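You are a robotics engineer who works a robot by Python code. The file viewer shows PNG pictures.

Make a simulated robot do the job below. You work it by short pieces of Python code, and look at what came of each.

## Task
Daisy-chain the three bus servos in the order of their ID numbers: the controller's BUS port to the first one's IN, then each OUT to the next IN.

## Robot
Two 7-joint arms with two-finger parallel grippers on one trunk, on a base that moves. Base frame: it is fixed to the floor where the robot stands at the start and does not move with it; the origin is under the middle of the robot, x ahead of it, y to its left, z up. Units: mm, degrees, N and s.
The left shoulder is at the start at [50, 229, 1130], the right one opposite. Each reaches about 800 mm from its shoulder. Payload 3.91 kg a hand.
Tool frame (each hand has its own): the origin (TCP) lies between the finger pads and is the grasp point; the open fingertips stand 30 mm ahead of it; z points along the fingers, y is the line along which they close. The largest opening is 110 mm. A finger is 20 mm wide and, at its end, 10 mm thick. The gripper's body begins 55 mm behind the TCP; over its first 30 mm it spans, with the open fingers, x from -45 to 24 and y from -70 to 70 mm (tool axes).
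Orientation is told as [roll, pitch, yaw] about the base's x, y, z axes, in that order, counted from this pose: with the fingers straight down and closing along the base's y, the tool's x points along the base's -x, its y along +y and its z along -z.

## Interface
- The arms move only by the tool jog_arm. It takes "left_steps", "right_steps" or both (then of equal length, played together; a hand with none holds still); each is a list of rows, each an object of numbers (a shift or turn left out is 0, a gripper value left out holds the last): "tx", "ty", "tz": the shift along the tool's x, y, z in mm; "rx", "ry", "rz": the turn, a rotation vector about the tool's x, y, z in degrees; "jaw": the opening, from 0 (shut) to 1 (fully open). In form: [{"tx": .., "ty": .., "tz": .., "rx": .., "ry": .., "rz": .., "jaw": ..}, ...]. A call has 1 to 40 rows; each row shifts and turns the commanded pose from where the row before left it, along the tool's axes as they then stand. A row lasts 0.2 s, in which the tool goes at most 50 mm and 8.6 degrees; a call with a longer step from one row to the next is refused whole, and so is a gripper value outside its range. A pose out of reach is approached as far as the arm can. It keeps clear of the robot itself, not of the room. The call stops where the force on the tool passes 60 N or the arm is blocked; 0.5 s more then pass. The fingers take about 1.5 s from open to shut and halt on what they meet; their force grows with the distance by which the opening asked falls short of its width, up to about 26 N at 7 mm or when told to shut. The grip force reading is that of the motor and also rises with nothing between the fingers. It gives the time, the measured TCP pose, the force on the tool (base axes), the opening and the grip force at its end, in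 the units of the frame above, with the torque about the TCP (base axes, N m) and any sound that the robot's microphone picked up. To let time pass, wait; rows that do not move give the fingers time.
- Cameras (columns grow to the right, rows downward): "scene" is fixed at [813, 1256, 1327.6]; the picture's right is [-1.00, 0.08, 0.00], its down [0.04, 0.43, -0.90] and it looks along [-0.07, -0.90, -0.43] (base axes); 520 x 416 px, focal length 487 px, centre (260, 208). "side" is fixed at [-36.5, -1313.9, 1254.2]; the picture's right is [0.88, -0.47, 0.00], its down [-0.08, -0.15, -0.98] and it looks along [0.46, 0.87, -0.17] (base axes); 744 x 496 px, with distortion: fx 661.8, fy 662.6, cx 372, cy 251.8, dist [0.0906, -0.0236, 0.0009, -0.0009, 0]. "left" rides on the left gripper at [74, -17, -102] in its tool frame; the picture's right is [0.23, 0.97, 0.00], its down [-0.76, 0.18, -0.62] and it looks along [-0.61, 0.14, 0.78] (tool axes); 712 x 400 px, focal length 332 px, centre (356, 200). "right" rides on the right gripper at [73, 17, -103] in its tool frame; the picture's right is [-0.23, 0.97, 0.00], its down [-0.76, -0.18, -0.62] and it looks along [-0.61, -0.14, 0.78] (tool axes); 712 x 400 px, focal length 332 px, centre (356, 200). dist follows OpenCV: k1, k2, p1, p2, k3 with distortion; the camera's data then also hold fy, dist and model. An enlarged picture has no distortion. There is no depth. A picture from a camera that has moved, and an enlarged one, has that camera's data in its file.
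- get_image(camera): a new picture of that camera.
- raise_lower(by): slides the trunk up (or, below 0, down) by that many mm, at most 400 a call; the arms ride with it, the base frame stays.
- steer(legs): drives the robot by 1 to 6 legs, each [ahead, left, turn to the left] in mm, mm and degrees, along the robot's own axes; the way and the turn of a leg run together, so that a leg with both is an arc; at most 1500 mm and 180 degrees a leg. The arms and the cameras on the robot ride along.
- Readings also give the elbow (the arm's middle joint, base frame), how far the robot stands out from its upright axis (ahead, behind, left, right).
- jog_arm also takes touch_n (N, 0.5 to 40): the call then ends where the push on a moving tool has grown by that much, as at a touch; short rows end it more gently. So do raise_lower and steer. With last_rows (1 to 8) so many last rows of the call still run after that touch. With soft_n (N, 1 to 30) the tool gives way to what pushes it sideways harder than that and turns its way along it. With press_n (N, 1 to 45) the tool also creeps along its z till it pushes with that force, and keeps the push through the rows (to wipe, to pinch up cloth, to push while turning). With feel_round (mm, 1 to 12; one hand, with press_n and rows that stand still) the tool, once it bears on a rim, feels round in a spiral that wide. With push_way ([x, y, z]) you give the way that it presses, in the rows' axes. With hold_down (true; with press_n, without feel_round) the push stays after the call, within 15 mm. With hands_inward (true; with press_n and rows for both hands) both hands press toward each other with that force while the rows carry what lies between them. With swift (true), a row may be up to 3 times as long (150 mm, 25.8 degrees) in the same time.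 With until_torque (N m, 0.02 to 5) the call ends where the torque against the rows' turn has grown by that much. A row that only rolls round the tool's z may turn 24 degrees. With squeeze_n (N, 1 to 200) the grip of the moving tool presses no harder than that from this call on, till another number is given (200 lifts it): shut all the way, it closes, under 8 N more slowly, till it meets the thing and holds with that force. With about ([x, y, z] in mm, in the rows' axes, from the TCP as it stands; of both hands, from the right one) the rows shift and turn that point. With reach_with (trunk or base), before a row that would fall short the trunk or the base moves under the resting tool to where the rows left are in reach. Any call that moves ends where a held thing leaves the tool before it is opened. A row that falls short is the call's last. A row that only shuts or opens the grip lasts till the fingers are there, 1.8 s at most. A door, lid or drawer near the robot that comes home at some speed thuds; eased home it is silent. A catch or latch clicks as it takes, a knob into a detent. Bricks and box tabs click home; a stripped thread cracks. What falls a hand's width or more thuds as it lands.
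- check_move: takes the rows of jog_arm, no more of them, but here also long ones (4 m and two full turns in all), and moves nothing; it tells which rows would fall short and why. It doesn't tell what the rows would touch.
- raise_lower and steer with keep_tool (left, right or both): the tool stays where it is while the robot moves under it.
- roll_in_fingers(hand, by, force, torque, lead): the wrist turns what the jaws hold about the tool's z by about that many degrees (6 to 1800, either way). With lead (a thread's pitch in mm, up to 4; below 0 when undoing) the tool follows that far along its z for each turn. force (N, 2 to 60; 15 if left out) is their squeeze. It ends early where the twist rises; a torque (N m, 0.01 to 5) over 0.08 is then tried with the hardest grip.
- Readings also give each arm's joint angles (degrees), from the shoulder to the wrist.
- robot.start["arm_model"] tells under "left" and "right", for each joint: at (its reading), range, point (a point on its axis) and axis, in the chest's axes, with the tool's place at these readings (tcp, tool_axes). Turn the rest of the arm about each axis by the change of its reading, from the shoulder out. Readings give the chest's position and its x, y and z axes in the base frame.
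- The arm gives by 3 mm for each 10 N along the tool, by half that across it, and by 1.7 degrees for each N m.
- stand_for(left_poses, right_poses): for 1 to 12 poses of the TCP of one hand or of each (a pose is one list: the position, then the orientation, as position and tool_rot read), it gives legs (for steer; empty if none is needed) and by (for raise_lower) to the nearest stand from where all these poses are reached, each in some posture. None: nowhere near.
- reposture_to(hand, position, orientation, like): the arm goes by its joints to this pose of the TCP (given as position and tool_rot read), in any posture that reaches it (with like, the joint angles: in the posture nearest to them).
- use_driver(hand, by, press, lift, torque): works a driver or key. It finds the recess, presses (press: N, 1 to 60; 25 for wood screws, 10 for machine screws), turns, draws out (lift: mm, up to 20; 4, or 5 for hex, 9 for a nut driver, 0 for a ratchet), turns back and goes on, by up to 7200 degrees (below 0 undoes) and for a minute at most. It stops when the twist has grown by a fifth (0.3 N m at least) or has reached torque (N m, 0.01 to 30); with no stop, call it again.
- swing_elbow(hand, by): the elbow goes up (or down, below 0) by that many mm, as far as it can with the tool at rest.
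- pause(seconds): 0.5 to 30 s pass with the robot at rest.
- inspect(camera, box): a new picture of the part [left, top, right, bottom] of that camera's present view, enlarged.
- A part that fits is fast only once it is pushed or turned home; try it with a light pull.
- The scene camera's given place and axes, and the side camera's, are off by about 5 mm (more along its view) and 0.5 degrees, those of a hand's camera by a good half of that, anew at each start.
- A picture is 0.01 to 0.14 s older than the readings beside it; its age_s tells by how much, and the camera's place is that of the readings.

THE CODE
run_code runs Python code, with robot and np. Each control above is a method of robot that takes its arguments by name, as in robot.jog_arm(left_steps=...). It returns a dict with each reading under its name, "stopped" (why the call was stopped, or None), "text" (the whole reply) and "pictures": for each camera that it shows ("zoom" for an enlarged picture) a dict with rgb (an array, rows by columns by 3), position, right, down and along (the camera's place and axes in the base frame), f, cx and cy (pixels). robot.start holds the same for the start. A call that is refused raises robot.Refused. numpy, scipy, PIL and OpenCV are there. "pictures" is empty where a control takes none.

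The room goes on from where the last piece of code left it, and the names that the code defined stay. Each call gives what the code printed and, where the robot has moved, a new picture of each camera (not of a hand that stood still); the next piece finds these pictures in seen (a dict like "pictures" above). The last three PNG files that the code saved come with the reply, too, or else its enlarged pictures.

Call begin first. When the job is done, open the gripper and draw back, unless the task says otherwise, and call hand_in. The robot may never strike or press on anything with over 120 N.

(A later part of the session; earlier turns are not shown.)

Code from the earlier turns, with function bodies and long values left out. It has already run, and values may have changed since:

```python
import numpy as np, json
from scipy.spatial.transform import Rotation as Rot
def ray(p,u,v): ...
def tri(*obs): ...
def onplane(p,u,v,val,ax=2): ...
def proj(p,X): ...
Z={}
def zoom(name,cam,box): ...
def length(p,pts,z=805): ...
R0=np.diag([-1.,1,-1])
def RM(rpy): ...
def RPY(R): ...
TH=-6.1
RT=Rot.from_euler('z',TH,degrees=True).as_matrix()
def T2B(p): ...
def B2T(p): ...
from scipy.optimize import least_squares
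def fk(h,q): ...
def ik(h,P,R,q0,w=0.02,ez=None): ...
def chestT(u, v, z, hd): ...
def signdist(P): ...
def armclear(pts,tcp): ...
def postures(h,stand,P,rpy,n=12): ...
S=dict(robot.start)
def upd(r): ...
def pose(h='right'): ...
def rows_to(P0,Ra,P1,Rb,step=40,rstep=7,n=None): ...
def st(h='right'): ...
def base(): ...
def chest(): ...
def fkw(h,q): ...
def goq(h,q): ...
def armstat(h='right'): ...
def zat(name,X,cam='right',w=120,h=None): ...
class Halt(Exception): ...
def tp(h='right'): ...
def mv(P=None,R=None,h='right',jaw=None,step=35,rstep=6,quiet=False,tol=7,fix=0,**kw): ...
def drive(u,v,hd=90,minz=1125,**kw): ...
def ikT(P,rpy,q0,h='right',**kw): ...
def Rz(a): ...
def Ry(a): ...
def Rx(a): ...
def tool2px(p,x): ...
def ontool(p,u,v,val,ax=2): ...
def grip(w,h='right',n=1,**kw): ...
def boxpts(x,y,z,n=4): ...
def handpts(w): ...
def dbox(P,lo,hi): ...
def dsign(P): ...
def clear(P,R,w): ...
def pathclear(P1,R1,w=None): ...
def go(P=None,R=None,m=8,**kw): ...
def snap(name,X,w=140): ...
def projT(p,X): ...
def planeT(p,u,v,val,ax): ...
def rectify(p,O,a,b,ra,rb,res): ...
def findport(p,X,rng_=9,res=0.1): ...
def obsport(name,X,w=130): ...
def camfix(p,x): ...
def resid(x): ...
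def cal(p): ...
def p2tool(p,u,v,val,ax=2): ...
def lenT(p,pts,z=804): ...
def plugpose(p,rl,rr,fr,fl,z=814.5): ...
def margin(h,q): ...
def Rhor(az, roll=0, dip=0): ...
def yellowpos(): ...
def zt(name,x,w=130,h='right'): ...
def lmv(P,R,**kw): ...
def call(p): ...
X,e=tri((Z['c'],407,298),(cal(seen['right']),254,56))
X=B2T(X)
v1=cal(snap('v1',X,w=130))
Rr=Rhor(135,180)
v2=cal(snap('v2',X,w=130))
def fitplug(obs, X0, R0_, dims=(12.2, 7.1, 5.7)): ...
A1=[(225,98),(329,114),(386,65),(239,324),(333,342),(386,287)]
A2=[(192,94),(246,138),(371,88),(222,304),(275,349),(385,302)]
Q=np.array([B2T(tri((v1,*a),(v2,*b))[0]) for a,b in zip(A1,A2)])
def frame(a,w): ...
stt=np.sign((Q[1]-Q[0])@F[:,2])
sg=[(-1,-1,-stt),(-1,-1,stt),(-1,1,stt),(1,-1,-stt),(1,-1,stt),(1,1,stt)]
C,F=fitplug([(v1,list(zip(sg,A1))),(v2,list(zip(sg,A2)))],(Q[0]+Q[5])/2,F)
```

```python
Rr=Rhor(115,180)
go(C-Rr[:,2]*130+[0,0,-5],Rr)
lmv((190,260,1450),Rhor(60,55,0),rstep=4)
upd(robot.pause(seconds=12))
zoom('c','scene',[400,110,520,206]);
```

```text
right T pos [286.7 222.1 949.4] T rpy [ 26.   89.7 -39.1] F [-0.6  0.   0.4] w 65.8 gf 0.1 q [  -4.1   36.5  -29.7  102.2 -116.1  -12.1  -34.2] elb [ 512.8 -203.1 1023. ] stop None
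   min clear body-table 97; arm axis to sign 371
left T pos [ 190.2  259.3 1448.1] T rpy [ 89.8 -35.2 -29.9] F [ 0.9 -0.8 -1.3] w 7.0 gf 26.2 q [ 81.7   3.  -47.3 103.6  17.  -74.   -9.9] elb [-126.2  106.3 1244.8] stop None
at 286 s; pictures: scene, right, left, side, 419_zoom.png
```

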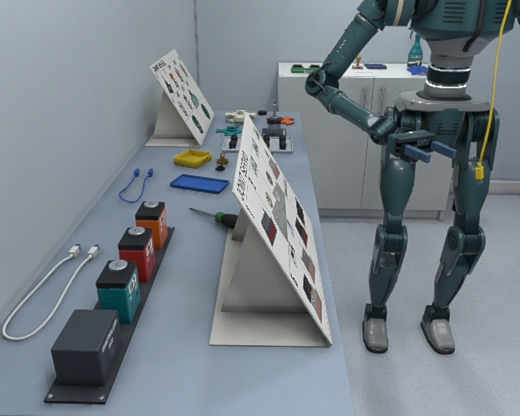

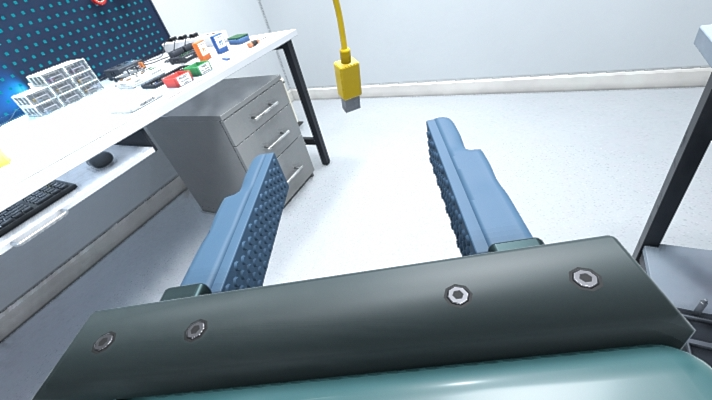

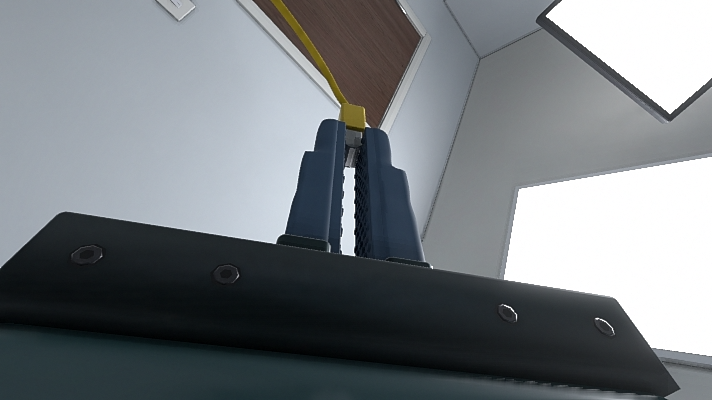

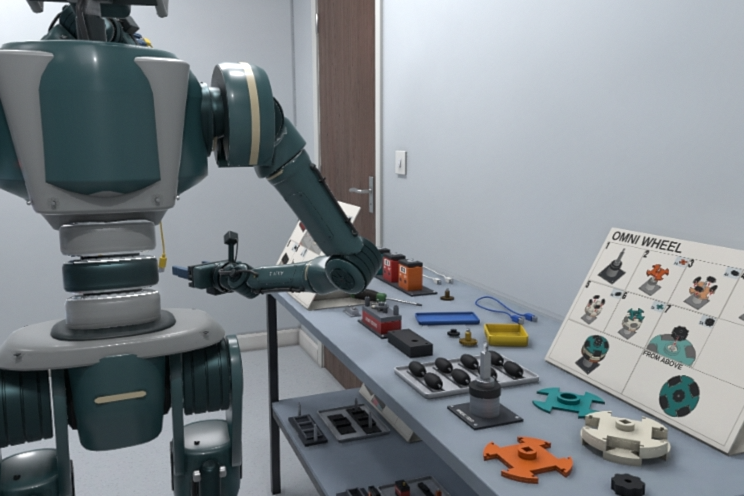

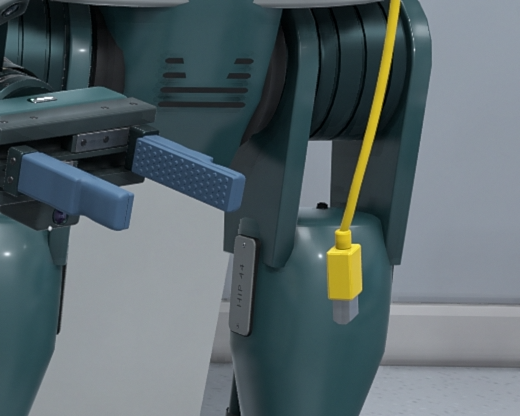

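```python
X,e=tri((Z['c'],345,273),(cal(seen['right']),348,78));X=B2T(X);print(X,e)
Rr=Rhor(135,180)
go(X-Rr[:,2]*80+[0,0,-5],Rr);v1=cal(snap('v1',X,w=150))
Rr=Rhor(100,180)
go(X-Rr[:,2]*80+[0,0,-5],Rr);v2=cal(snap('v2',X,w=150))
```

```text
[225.2 350.8 946. ] [6.1 6.1]
right T pos [280.6 295.2 942.5] T rpy [-138.1   89.8  176.6] F [-0.1  0.4 -0.2] w 65.8 gf 0.0 q [  38.4   46.7  -75.4   77.8 -139.6  -31.5   16.4] elb [ 548.6  -58.6 1099.4] stop None
   min clear body-table 93; arm axis to sign 262
right T pos [241.1 273.3 940.8] T rpy [115.9  89.9  36.1] F [-0.1  0.1 -0.5] w 65.8 gf 0.1 q [  -4.6    0.4  -11.4   93.6 -125.1   -1.9  -55.4] elb [ 337.  -210.3  964.2] stop None
   min clear body-table 93; arm axis to sign 406
at 289 s; pictures: scene, right, side, 424_zoom.png, 428_zoom.png
```

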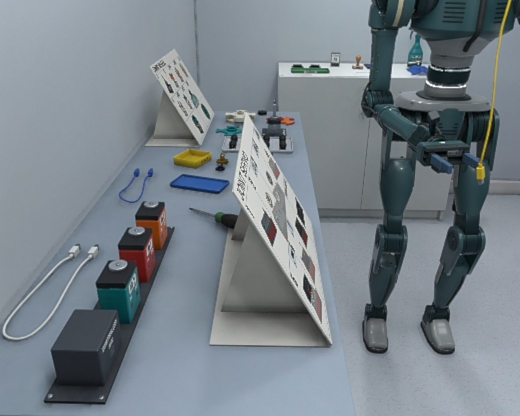

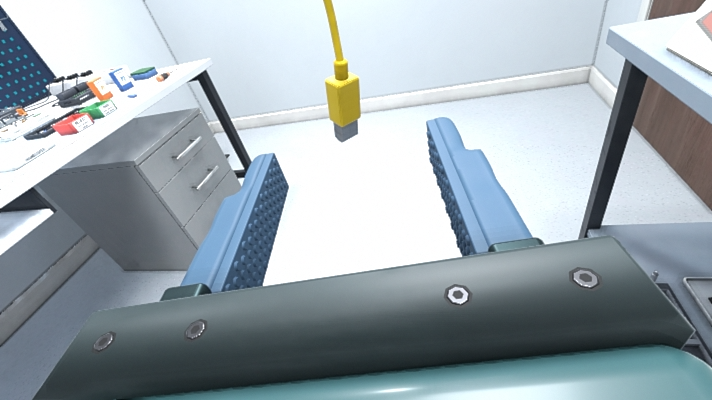

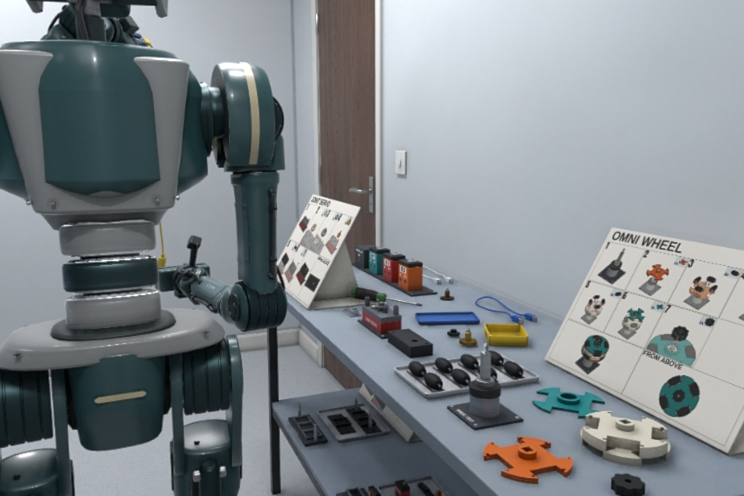

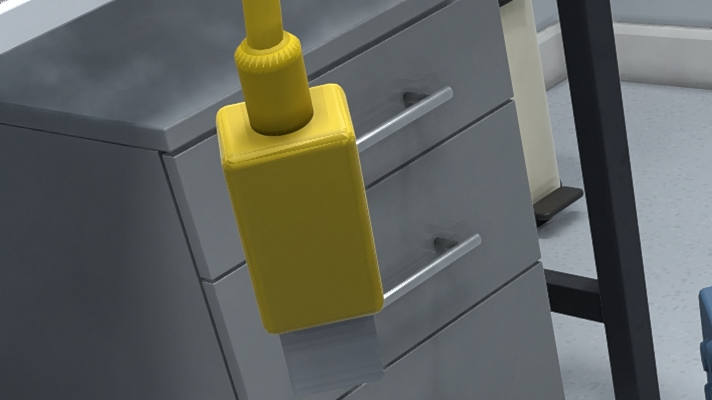

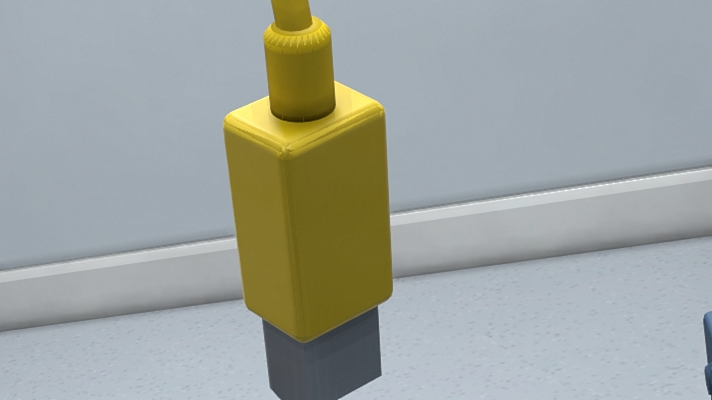

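```python
# signs: a (-1 rear), w (-1 picture left), t (+1 toward camera)
L1=[((-1,-1,-1),(218,108)),((-1,-1,1),(225,164)),((-1,1,1),(354,139)),((-1,1,-1),(341,85)),((1,-1,1),(269,333)),((1,1,1),(383,309))]
L2=[((-1,-1,-1),(224,117)),((-1,-1,1),(287,153)),((-1,1,1),(384,107)),((1,-1,-1),(246,305)),((1,-1,1),(303,342)),((1,1,1),(391,295))]
F0=frame(np.array([0,0,-1.]),np.array([np.cos(np.radians(45)),np.sin(np.radians(45)),0]));print(F0)
C,F=fitplug([(v1,L1),(v2,L2)],X,F0)
with np.printoptions(precision=2): print(F,np.degrees(np.arctan2(-F[1,2],-F[0,2])))
Rg=np.column_stack([-F[:,0],F[:,1],-F[:,2]]);print(np.linalg.det(Rg))
go(C+Rg@[3,0,-24-32],Rg,jaw=0.36,fix=1)
v3=cal(snap('v3',C,w=150))
```

```text
[[ 0.   0.7  0.7]
 [ 0.   0.7 -0.7]
 [-1.   0.   0. ]]
rms px 1.5 centre [221.3 350.9 948.9] off [-21.2   9.3]
[[-0.2   0.64  0.74]
 [ 0.12  0.77 -0.63]
 [-0.97 -0.04 -0.23]] 139.4972144034683
0.9999999999999998
right T pos [263.1 314.6 938.7] T rpy [-171.1   76.3  148.5] F [ 0.5  0.2 -0.1] w 40.0 gf 0.0 q [  39.9   34.4  -76.7   56.8 -145.8  -53.3   25.5] elb [ 492.1  -27.4 1075. ] stop None
   min clear body-table 38; arm axis to sign 232
at 292 s; pictures: scene, right, side, 434_zoom.png
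```

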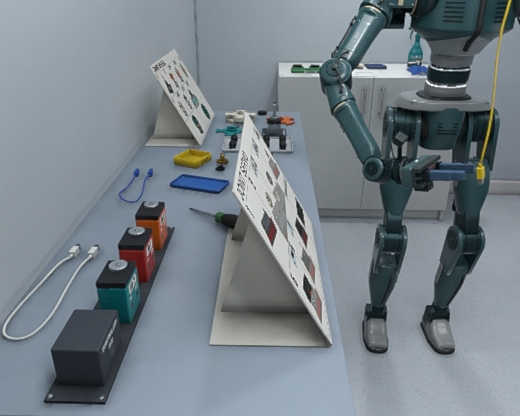

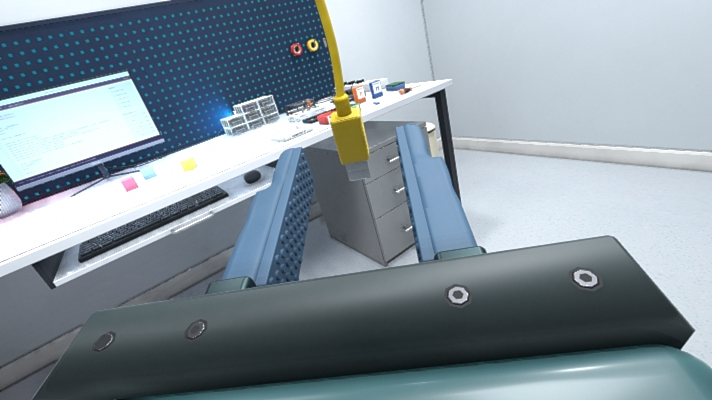

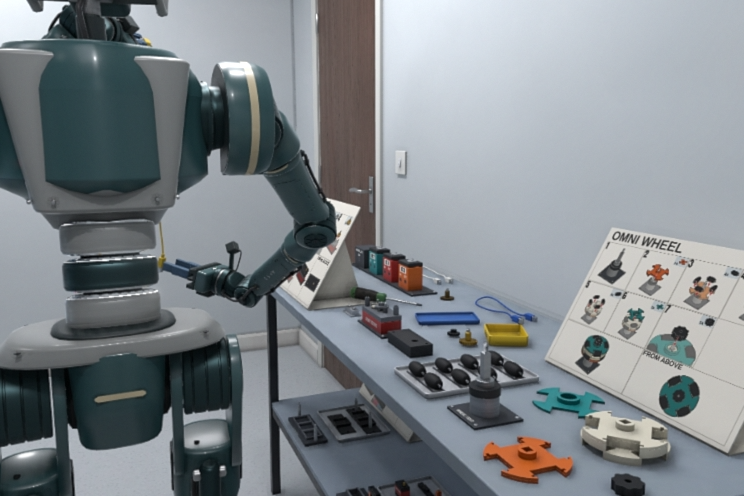

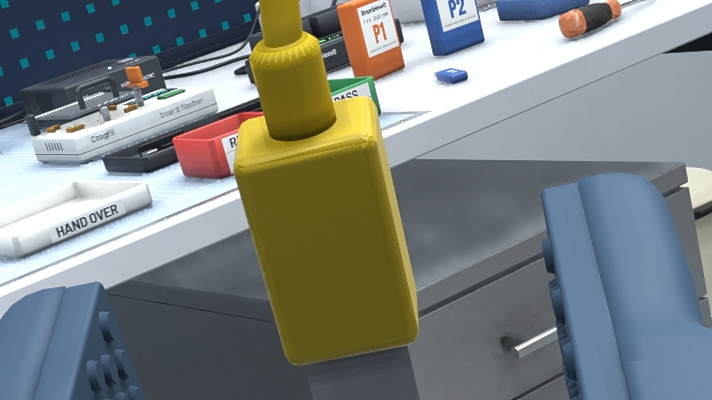

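```python
L3=[((-1,-1,-1),(241,120)),((-1,-1,1),(236,172)),((-1,1,1),(370,139)),((-1,1,-1),(370,97)),((1,-1,1),(293,365)),((1,1,1),(417,340))]
for k in (0.96,1,1.04):
    C,F=fitplug([(v1,L1),(v2,L2),(v3,L3)],C,F,dims=np.array((12.2,7.1,5.7))*k)
C,F=fitplug([(v1,L1),(v2,L2),(v3,L3)],C,F)
P,R=tp();print(R.T@(C-P));
with np.printoptions(precision=3): print(R.T@F)
Rg=np.column_stack([-F[:,0],F[:,1],-F[:,2]])
go(C+Rg@[3,0,-24],Rg,step=8,fix=1)
v4=cal(zt('v4',(-3,0,24),w=150));zoom('c',"scene",[435,140,520,208]);
```

```text
rms px 1.6 centre [226.  345.7 950.9] off [-12.5   1.3 -26.1   3.7]
rms px 1.5 centre [220.5 349.2 949.4] off [-5.5  8.1 10.4 -2.9]
rms px 2.1 centre [215.  352.7 948. ] off [ 1.  14.4 45.1 -9.1]
rms px 1.5 centre [220.5 349.2 949.4] off [-5.5  8.1 10.4 -2.9]
[-2.4 -1.4 55.8]
[[-1.    -0.003 -0.006]
 [-0.003  1.     0.009]
 [ 0.006  0.009 -1.   ]]
right T pos [240.3 332.5 946.7] T rpy [-170.6   75.9  149.7] F [0.8 0.3 1. ] w 40.0 gf 0.1 q [  44.2   30.7  -81.6   53.2 -141.6  -53.4   25. ] elb [ 476.5   -7.8 1081.7] stop None
   min clear body-table 38; arm axis to sign 242
at 293 s; pictures: scene, right, side, 440_zoom.png, 441_zoom.png
```

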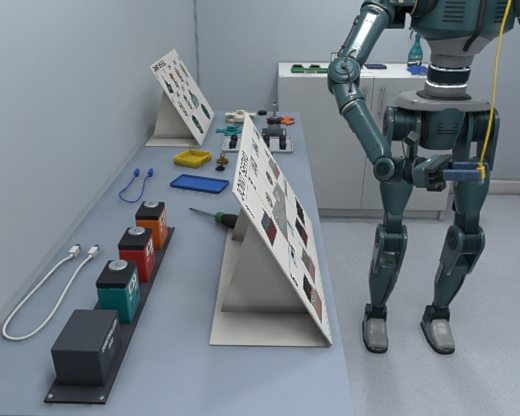

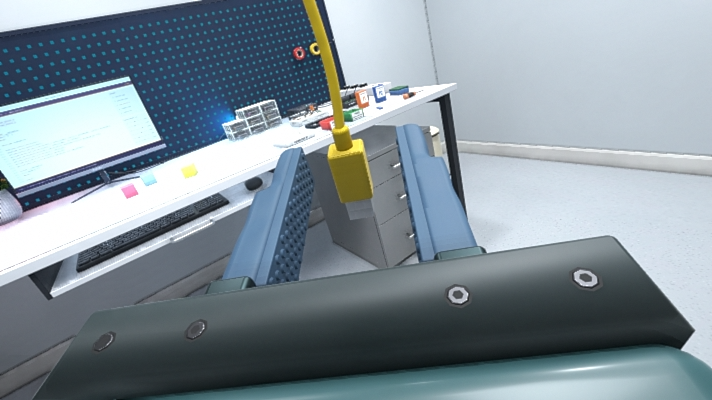

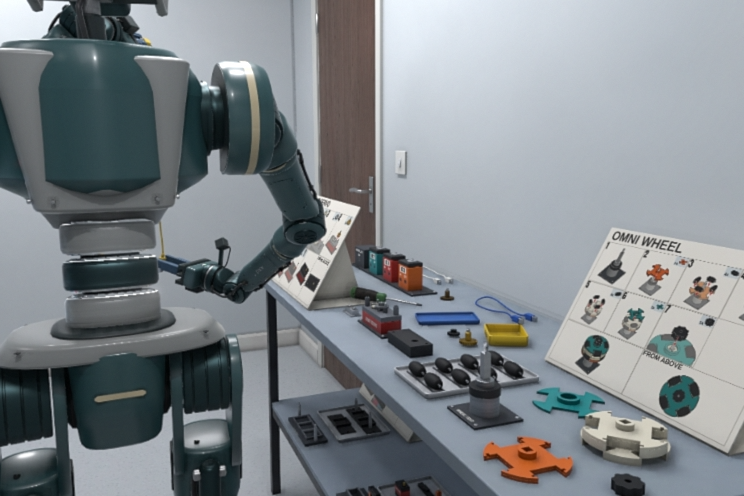

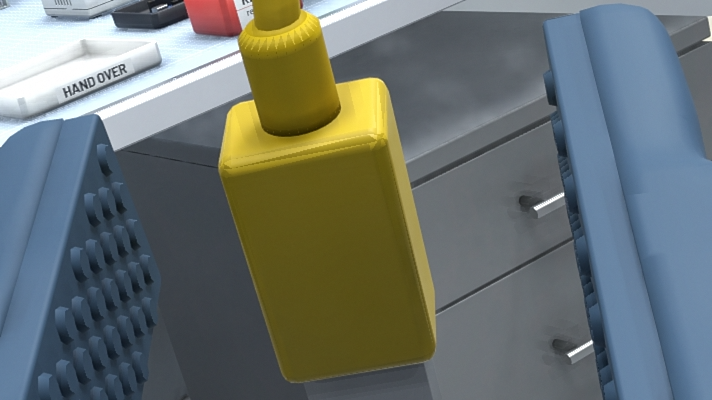

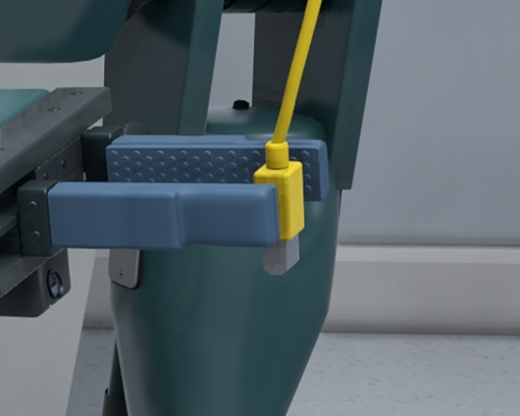

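```python
grip(22);grip(0,n=3)
v5=cal(zt('v5',(-8,0,24),w=170));zoom('c',"scene",[435,140,520,208]);
```

```text
right T pos [239.8 332.6 946.5] T rpy [-172.2   75.8  147.9] F [-0.7  0.2 -0.6] w 21.9 gf 0.1 q [  44.2   30.4  -81.5   52.7 -141.7  -54.    24.7] elb [ 476.7   -6.  1078.3] stop None
right T pos [239.8 332.6 946.5] T rpy [-172.2   75.8  147.9] F [ 0.6 -0.7  0.6] w 13.9 gf 26.2 q [  44.2   30.4  -81.5   52.6 -141.7  -54.    24.7] elb [ 476.7   -6.  1078.3] stop None
at 296 s; pictures: scene, right, side, 446_zoom.png, 447_zoom.png
```

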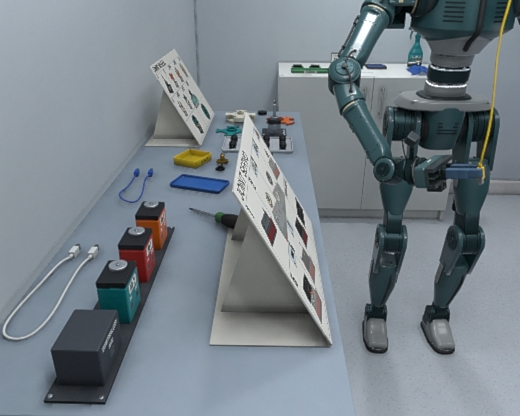

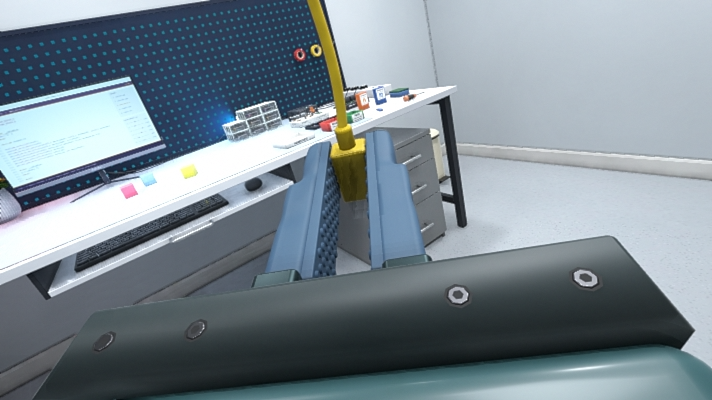

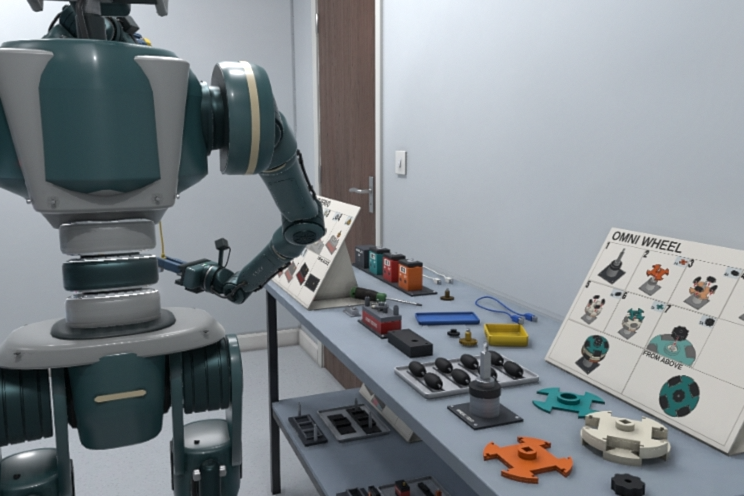

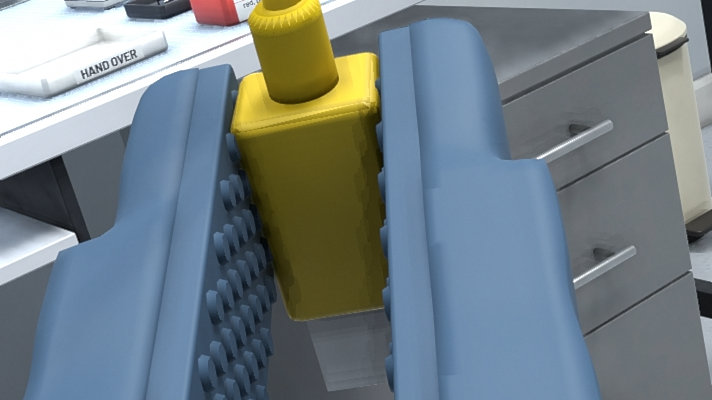

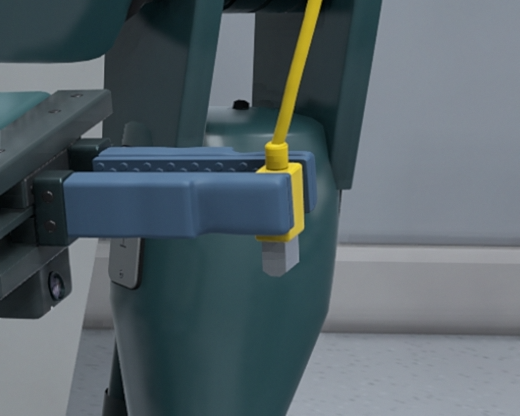

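```python
L4=[((-1,-1,-1),(229,104)),((-1,-1,1),(221,167)),((-1,1,1),(384,139)),((-1,1,-1),(383,78)),((1,-1,1),(286,381)),((1,1,1),(435,357))]
C,F=fitplug([(v3,L3),(v4,L4)],C,F)
def inhand(p,C,F):
    P,R=B2T(p['P']),RT.T@p['R'];c=R.T@(C-P);f=R.T@F
    print('in hand',c,'axis',np.round(f[:,0],3).tolist(),'pitch',np.degrees(np.arcsin(f[2,0])).round(1));return c,f
inhand(v4,C,F)
L5=[((-1,-1,-1),(241,76)),((-1,-1,1),(233,131)),((-1,1,1),(376,106)),((-1,1,-1),(376,54)),((1,-1,1),(290,319))]
C,F=fitplug([(v5,L5)],C,F);HC,HF=inhand(v5,C,F)
print([p2tool(v5,*a,HC[2]-4.1) for a in [(307,322),(326,391),(383,385)]])
lmv((190,290,1380),Rhor(60,55,0))
go((300,290,1000),Rz(-60)@Ry(-45)@R0,rstep=5)
go((370,240,1080),(0,0,-60),rstep=5)
```

```text
rms px 1.7 centre [220.4 347.7 950.4] off [12.9  3.5]
in hand [-2.5 -1.  25.1] axis [-1.0, -0.008, 0.005] pitch 0.3
rms px 1.2 centre [219.7 348.4 949.7] off []
in hand [-3.1 -0.7 25.6] axis [-1.0, -0.017, -0.009] pitch -0.5
[array([-17.1,  -6.6,  21.5]), array([-27.5,  -6.8,  21.5]), array([-28. ,  -0.2,  21.5])]
left T pos [ 188.9  291.9 1380. ] T rpy [ 90.4 -35.1 -30.2] F [0.7 1.3 0.8] w 7.0 gf 25.8 q [ 72.1   6.2 -51.4 103.8   9.9 -64.6  -8.4] elb [-141.5   92.8 1196.3] stop None
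Traceback (most recent call last):
  File "code63", line 12, in <module>
    go((300,290,1000),Rz(-60)@Ry(-45)@R0,rstep=5)
    ~~^^^^^^^^^^^^^^^^^^^^^^^^^^^^^^^^^^^^^^^^^^^
  File "code29", line 43, in go
    r=mv(P,R,**kw)
  File "code22", line 14, in mv
    if 'every row is in reach' not in c: raise Halt(c)
                                         ^^^^^^^^^^^^^
Halt: right hand would fall short: row 14, 15, 16, 17, 18, 19, 20, 21, 22, 23, 24, 25, 26, 27, 28, 29, 30 (row 14: joint 3, 5 at its end (1 is at the shoulder); short by 4.0 mm and 5.0 degrees; no clear posture reaches the last pose from here; it does with the base 100.0 mm ahead and 0.0 to the left; it does with the tool turned by [27.0, 12.0, 0.0] degrees about the base axes; with reach_with the robot looks for a place from which the rows are in reach)
at 297 s; pictures: scene, left, side
```

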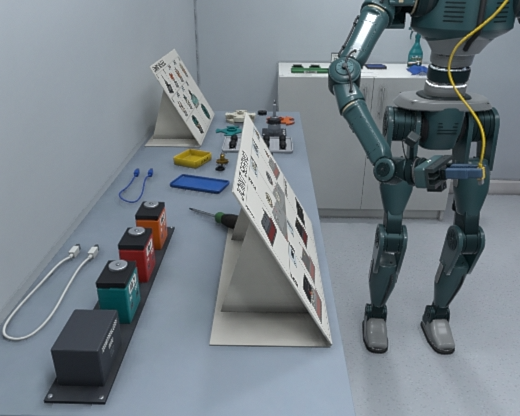

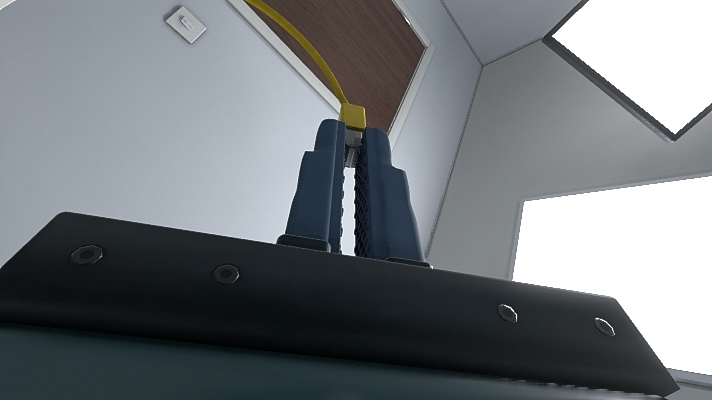

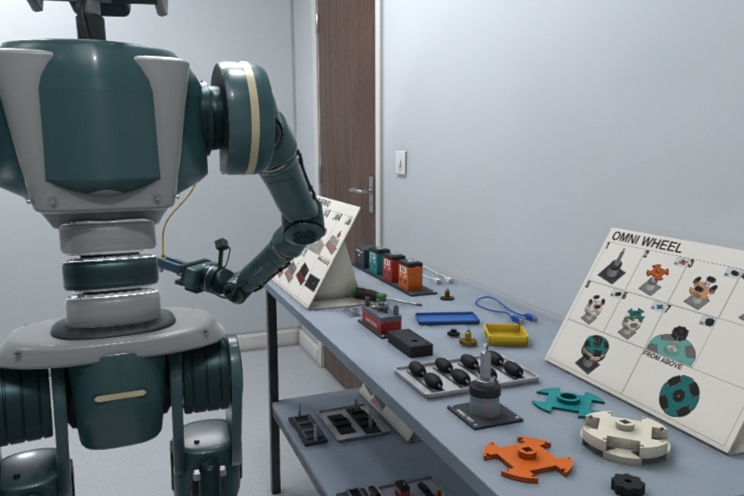

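```python
go((300,260,950),Rhor(112,180),rstep=5)
go((350,220,1000),Rz(-80)@Ry(50)@R0,rstep=5)
go((380,220,1080),(0,0,-70),rstep=5)
```

```text
right T pos [300.5 260.  951.6] T rpy [ -3.4  89.9 -71.6] F [ 0.2 -0.7 -0.1] w 13.9 gf 25.7 q [  6.4  40.3 -39.3  96.7 -98.4 -18.5 -44.4] elb [ 528.8 -160.  1037.6] stop None
   min clear body-table 44; arm axis to sign 344
right T pos [ 349.4  221.5 1001.1] T rpy [ -0.   49.8 -80.3] F [-0.8 -1.1  0.1] w 13.8 gf 25.9 q [  37.8   65.2  -63.1  123.8   18.   -52.8 -116.8] elb [ 612.6 -105.8 1168.9] stop None
   min clear body-table 104; arm axis to sign 407
right T pos [ 379.6  217.1 1081.1] T rpy [ -0.3   0.  -69.6] F [-0.2  0.4  0.4] w 13.8 gf 25.9 q [  69.    52.3  -63.1   99.6   79.1 -101.6 -156.9] elb [ 570.5  -10.5 1213.5] stop None
   min clear body-table 202; arm axis to sign 372
at 303 s; pictures: scene, right, side
```

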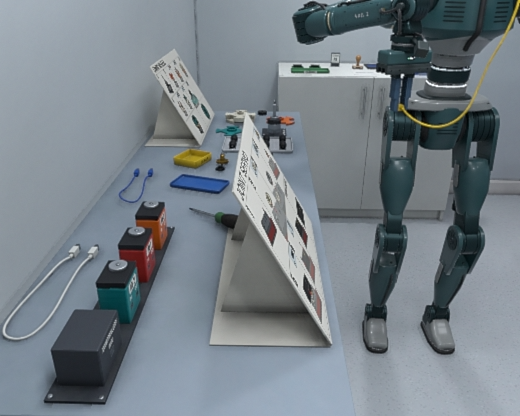

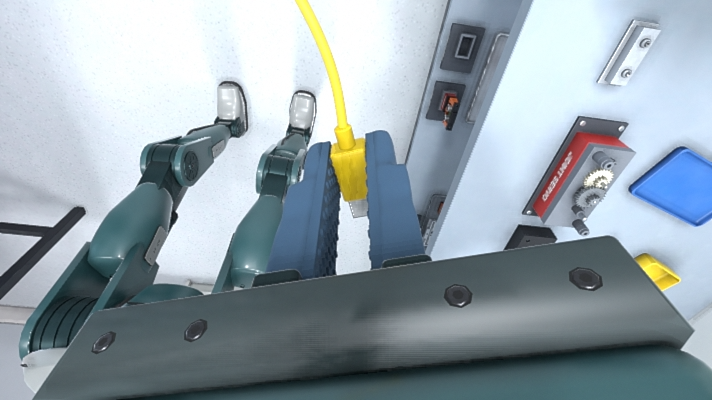

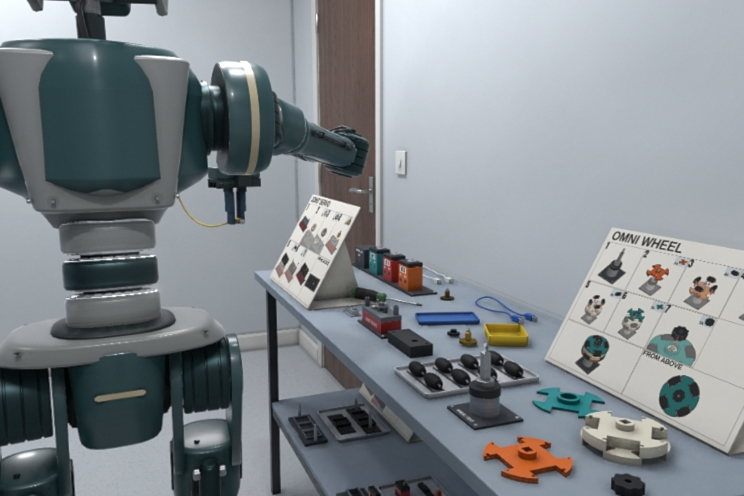

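```python
lmv((170,290,1270),Rhor(60,55,0))
go((350,220,1000),Rz(-80)@Ry(50)@R0,rstep=5)
go((310,260,950),Rhor(112,180),rstep=5)
q=np.array(S['right_joint angles'])
for j5,j6 in [(-110,10),(-120,30),(-130,45)]:
    q2=q.copy();q2[4]=j5;q2[5]=j6;q2[6]=q[4]+q[6]-j5;p,R,pts=fkw('right',q2);print(q2,B2T(p),(RT.T@R)[:,2].round(2).tolist())
```

```text
left T pos [ 169.1  292.6 1269.1] T rpy [ 90.2 -34.7 -30.2] F [-0.3 -0.4  0.2] w 7.0 gf 25.8 q [ 56.7  13.  -55.7 109.1  -1.9 -55.2  -4.9] elb [-176.5   58.  1116.1] stop None
right T pos [350.2 221.  998.2] T rpy [  0.4  50.3 -79.9] F [-0.3  0.1 -0.3] w 14.0 gf 26.2 q [  37.    65.1  -62.9  123.4   16.5  -52.1 -116.4] elb [ 608.  -106.4 1168.3] stop None
   min clear body-table 201; arm axis to sign 405
right T pos [311.  261.1 949.5] T rpy [ -52.7   89.8 -120.3] F [ 0.4 -0.1 -0.9] w 14.0 gf 26.0 q [   7.4   42.6  -40.6   95.8 -101.6  -19.4  -38.5] elb [ 534.2 -156.9 1043.4] stop None
   min clear body-table 102; arm axis to sign 334
[   7.4   42.6  -40.6   95.8 -110.    10.   -30.1] [271.4 218.1 872.6] [-0.59, 0.7, -0.4]
[   7.4   42.6  -40.6   95.8 -120.    30.   -20.1] [277.9 176.8 820.6] [-0.56, 0.48, -0.68]
[   7.4   42.6  -40.6   95.8 -130.    45.   -10.1] [307.2 147.8 786.7] [-0.41, 0.33, -0.85]
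at 310 s; pictures: scene, right, left, side
```

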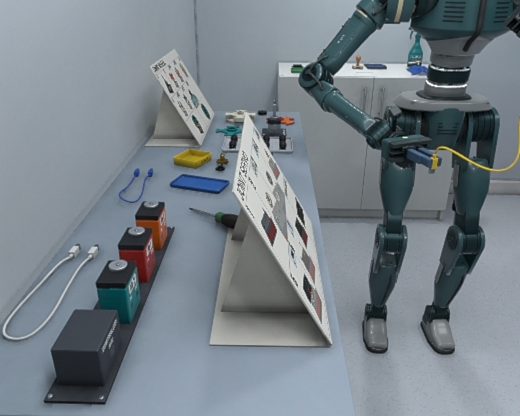

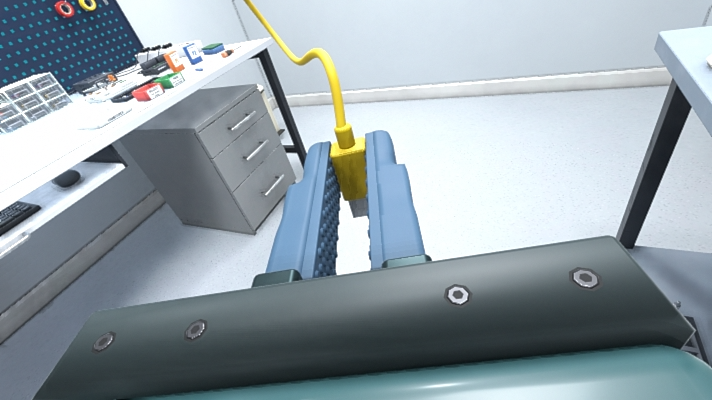

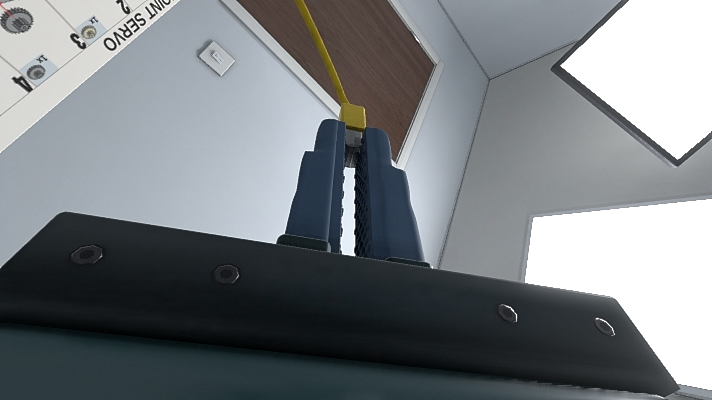

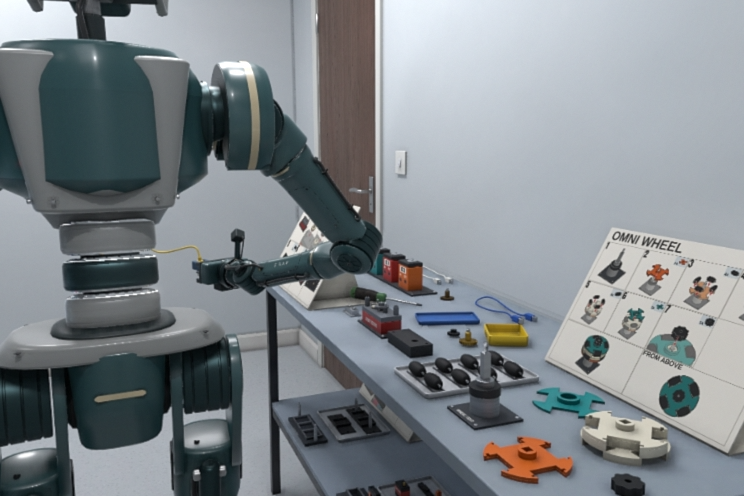

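```python
def jpath(h,q1,n=8,dry=False,maxd=470):
    q0=np.array(S[h+'_joint angles']);o='left' if h=='right' else 'right'
    for t in np.linspace(0,1,n+1)[1:]:
        q=q0+(np.array(q1)-q0)*t;p,R,pts=fkw(h,q);Po,Ro=tp(o);d=np.linalg.norm(B2T(p)-Po-Ro[:,2]*60)
        if dry: print(q,B2T(p),round(d));continue
        if d>maxd: raise Halt('cable')
        (go if h=='right' else lmv)(B2T(p),RT.T@R,quiet=True)
        print(np.array(S[h+'_joint angles']))
q1,e=ikT((380,220,1080),(0,0,-70),[79,60,-84,108,-96,88,35]);print(q1)
jpath('right',q1,dry=True)
jpath('right',q1)
```

```text
[ 83.4  54.6 -82.4  99.4 -93.4  92.8  24.7]
[  16.9   44.1  -45.8   96.3 -100.6   -5.4  -30.6] [271.4 276.3 960.5] 325
[ 26.4  45.6 -51.1  96.7 -99.5   8.7 -22.7] [244.  280.5 970.5] 309
[ 35.9  47.1 -56.3  97.2 -98.5  22.7 -14.8] [232.4 277.6 978.7] 300
[ 45.4  48.6 -61.5  97.6 -97.5  36.7  -6.9] [237.4 270.7 987.2] 294
[ 54.9  50.1 -66.7  98.1 -96.5  50.7   1. ] [257.7 261.5 998.9] 289
[ 64.4  51.6 -72.   98.5 -95.4  64.8   8.9] [ 290.8  250.6 1016.9] 285
[ 73.9  53.1 -77.2  99.  -94.4  78.8  16.8] [ 333.   237.3 1043.6] 284
[ 83.4  54.6 -82.4  99.4 -93.4  92.8  24.7] [ 380.  220. 1080.] 290
[ 16.4  43.6 -45.1  96.2 -98.7  -5.  -33.1]
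[  18.4   39.8  -38.5   96.5 -100.    16.3  -29.8]
[  26.2   40.7  -41.    96.7 -102.7   32.   -19.7]
[  33.8   42.1  -43.7   97.3 -103.8   47.1  -10.5]
[  41.3   43.5  -46.7   97.5 -105.2   62.    -1.5]
[  48.2   45.7  -49.    98.5 -105.    76.7    6.4]
[  55.8   47.2  -51.6   97.9 -105.2   92.1   13.6]
[  64.5   50.3  -56.7   99.5 -104.1  105.    23. ]
at 318 s; pictures: scene, right, side
```

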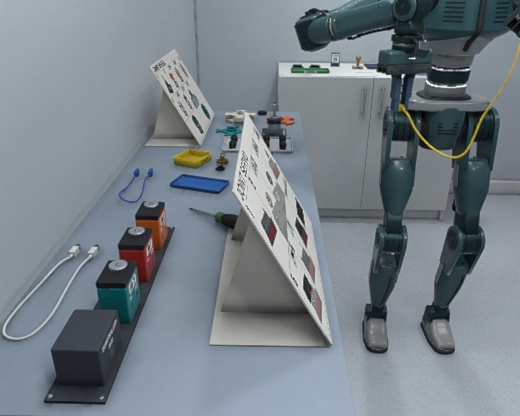

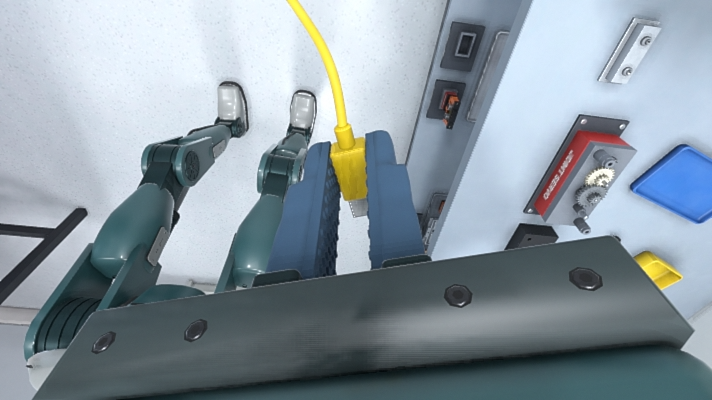

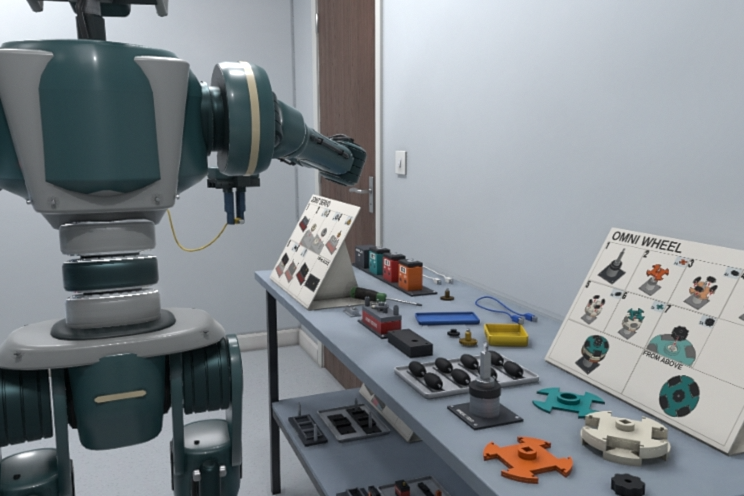

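```python
def test(h,stand,P,R,q0):
    c,Rc=chestT(*stand);R=RM(R) if np.ndim(R)==1 else R
    q,e=ik(h,Rc.T@(np.array(P,float)-c),Rc.T@R,np.array(q0,float));p,r,pts=fk(h,q);W=pts@Rc.T+c
    print(h,P,'q',q,'err',round(e,1),'elbow',W[3],'sign',round(min(dsign(np.linspace(W[1],W[3],20)).min(),dsign(np.linspace(W[3],W[5],20)).min())));return q
ST=(260,560,1277,60)
test('right',ST,(878,779,859),(0,0,0),[75,70,-110,80,-80,50,-100])
test('right',ST,(878,553,859),(0,0,0),[75,70,-110,80,-80,50,-100])
test('right',ST,(830,760,1300),Ry(-45)@R0,[75,70,-80,80,-80,70,-100])
test('right',ST,(720,800,1160),(0,0,-160),[85,50,-80,80,-90,100,80])
for ro in (90,-90):
    test('left',ST,(660,860,1135),Rhor(20,ro),[55,0,-55,100,0,-40,0])
    test('left',ST,(670,782,1135),Rhor(20,ro),[55,0,-55,100,0,-40,0])
    test('left',ST,(600,880,1300),Rhor(20,ro),[55,0,-55,100,0,-40,0])
```

```text
right (878, 779, 859) q [  74.8   51.  -111.4   63.3  -83.3   56.  -108. ] err 0.0 elbow [ 782.   547.4 1214.9] sign 120
right (878, 553, 859) q [  71.1   86.  -114.7   89.8  -91.6   46.4 -115.2] err 0.0 elbow [ 767.6  365.2 1256.2] sign 123
right (830, 760, 1300) q [ 120.8   61.4  -97.4  111.  -115.3  114.   -84.5] err 0.0 elbow [ 782.7  482.1 1359.8] sign 267
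right (720, 800, 1160) q [ 89.6  58.5 -76.  106.3 -86.3 103.1  88.3] err 0.0 elbow [ 792.7  516.6 1280.6] sign 212
left (660, 860, 1135) q [ 50.1   2.1 -79.1  99.  -27.9 -49.7 -16.9] err 0.0 elbow [ 214.4  921.8 1080.6] sign 251
left (670, 782, 1135) q [ 48.7  -7.  -85.3  98.4 -32.  -59.5 -15.9] err 0.0 elbow [ 251.6  888.6 1076.7] sign 238
left (600, 880, 1300) q [ 71.1   9.5 -69.5 117.8   2.  -65.4 -26. ] err 0.0 elbow [ 205.8  989.1 1183.5] sign 390
left (660, 860, 1135) q [  9.2 -22.  -41.8  99.  -10.7 -30.3  89.5] err 0.0 elbow [ 227.9  705.4 1000.6] sign 251
left (670, 782, 1135) q [  7.3 -22.  -55.3  98.4 -33.8 -33.5 112.7] err 0.0 elbow [224.1 693.  999.5] sign 238
left (600, 880, 1300) q [ 29.7 -22.  -38.8 117.8  -4.  -64.4  95. ] err 0.0 elbow [ 274.3  787.2 1039.3] sign 381
at 318 s; pictures: none, as the robot has not moved
```

```python
def rel(P,R,ST):
    x,y,hd=S['robot x, y, heading'];c=B2T([x,y,0]);a=hd-TH-ST[3]
    return c+Rz(a)@(np.array(P,float)-[ST[0],ST[1],0]),Rz(a)@(RM(R) if np.ndim(R)==1 else R)
lmv(*rel((560,880,1300),Rhor(25,70),ST))
go(*rel((820,730,1120),(0,0,0),ST),rstep=6)
go(*rel((880,740,1270),Ry(-50)@R0,ST),rstep=5)
```

```text
left T pos [ 203.5  173.4 1302.1] T rpy [ 89.9 -20.4 -34.8] F [ 0.2  0.1 -0.3] w 7.0 gf 25.7 q [ 62.7   9.2 -63.3 126.2  -1.6 -75.  -13.5] elb [-152.2   75.  1141. ] stop None
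right T pos [ 502.2  175.4 1120.9] T rpy [ 0.3  0.  30.3] F [ 0.7 -0.   0.2] w 14.1 gf 25.9 q [ 68.7  71.8 -58.1 102.2 -94.  102.4 -91.9] elb [ 626.1  -92.2 1244.1] stop None
   min clear fing-sign 241; arm axis to sign 360
right T pos [ 549.7  215.4 1268.8] T rpy [ -0.7 -50.1  30.8] F [0.2 0.2 0.5] w 14.0 gf 25.9 q [  87.    67.   -65.6  112.3 -137.1  115.6  -96.5] elb [ 614.5  -60.5 1282. ] stop None
   min clear fing-sign 240; arm axis to sign 440
at 326 s; pictures: scene, right, left, side
```

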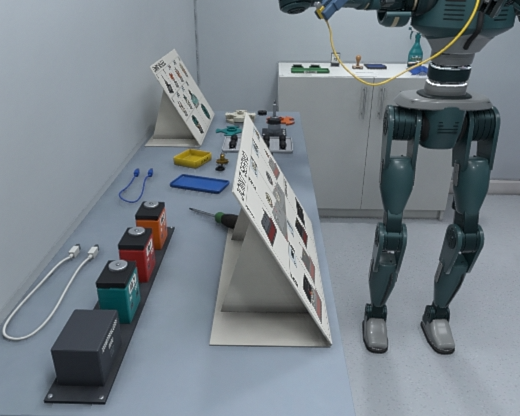

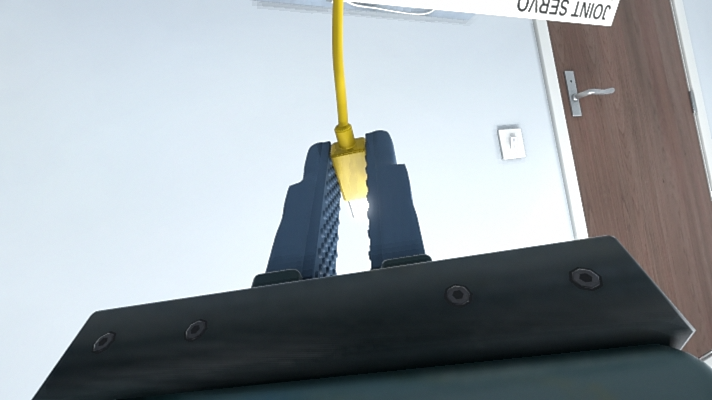

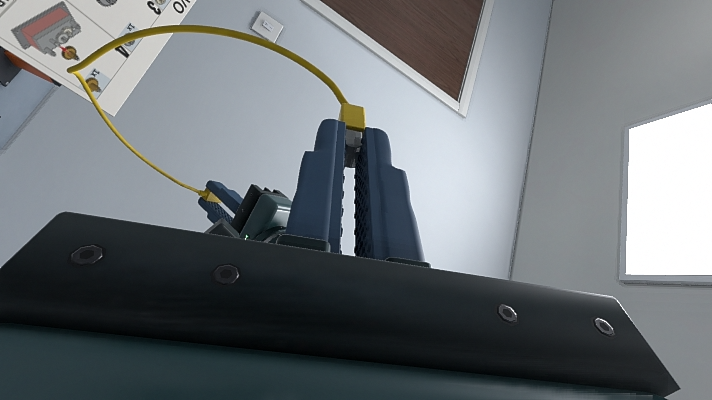

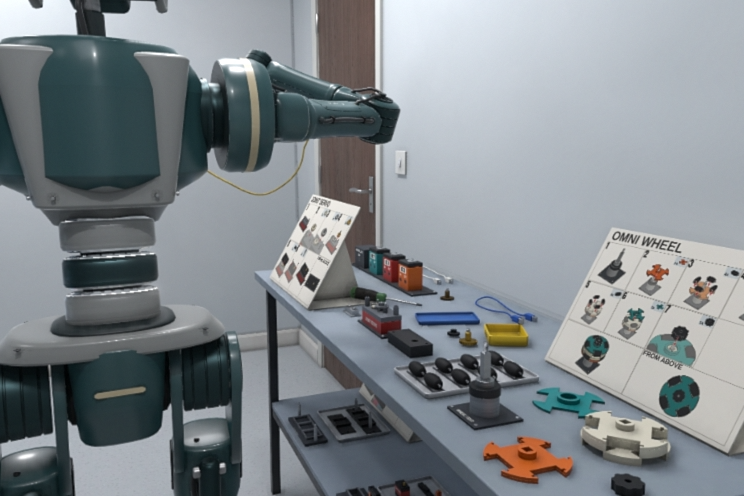

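```python
drive(100,560)
drive(100,560,60)
drive(215,560,60)
st('left')
```

```text
base T [105.5 550.1] hd 90.19999999999999 chest [ 104.   551.8 1282.3] travel [-502.0, 1.0] out [504.0, 295.0, 333.0, 575.0]
right T pos [ 546.4 1019.3 1268.2] T rpy [ -0.7 -50.1  30.7] F [-0.  -0.5  0.7] w 14.0 gf 25.7 q [  87.    67.   -65.6  112.4 -137.1  115.5  -96.5] elb [ 609.7  740.1 1284.3] stop None
base T [104.2 562.5] hd 60.6 chest [ 102.1  560.8 1283.6] travel [-502.0, 1.0] out [504.0, 295.0, 333.0, 575.0]
right T pos [ 717.5  750.4 1267.5] T rpy [ -0.7 -50.1   1.1] F [0.4 0.6 0.4] w 14.0 gf 25.9 q [  87.    67.   -65.6  112.3 -137.1  115.6  -96.5] elb [ 637.3  475.4 1285.4] stop None
base T [215.1 561.3] hd 60.5 chest [ 212.8  558.  1283.1] travel [-502.0, 1.0] out [503.0, 295.0, 333.0, 575.0]
right T pos [ 827.5  746.7 1268.9] T rpy [ -0.7 -50.1   1. ] F [0.2 0.3 0.1] w 14.0 gf 26.1 q [  87.    67.   -65.6  112.4 -137.1  115.5  -96.5] elb [ 746.4  476.  1284.1] stop None
left T pos [ 508.5  882.5 1302. ] T rpy [ 90.  -20.5 -64.7] F [-0.2  0.3 -0.2] w 7.0 gf 26.1 q [ 62.    9.4 -63.7 126.2  -2.3 -74.5 -13.2] elb [ 146.8  974.6 1145.3] stop None
at 334 s; pictures: scene, right, left, side
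```

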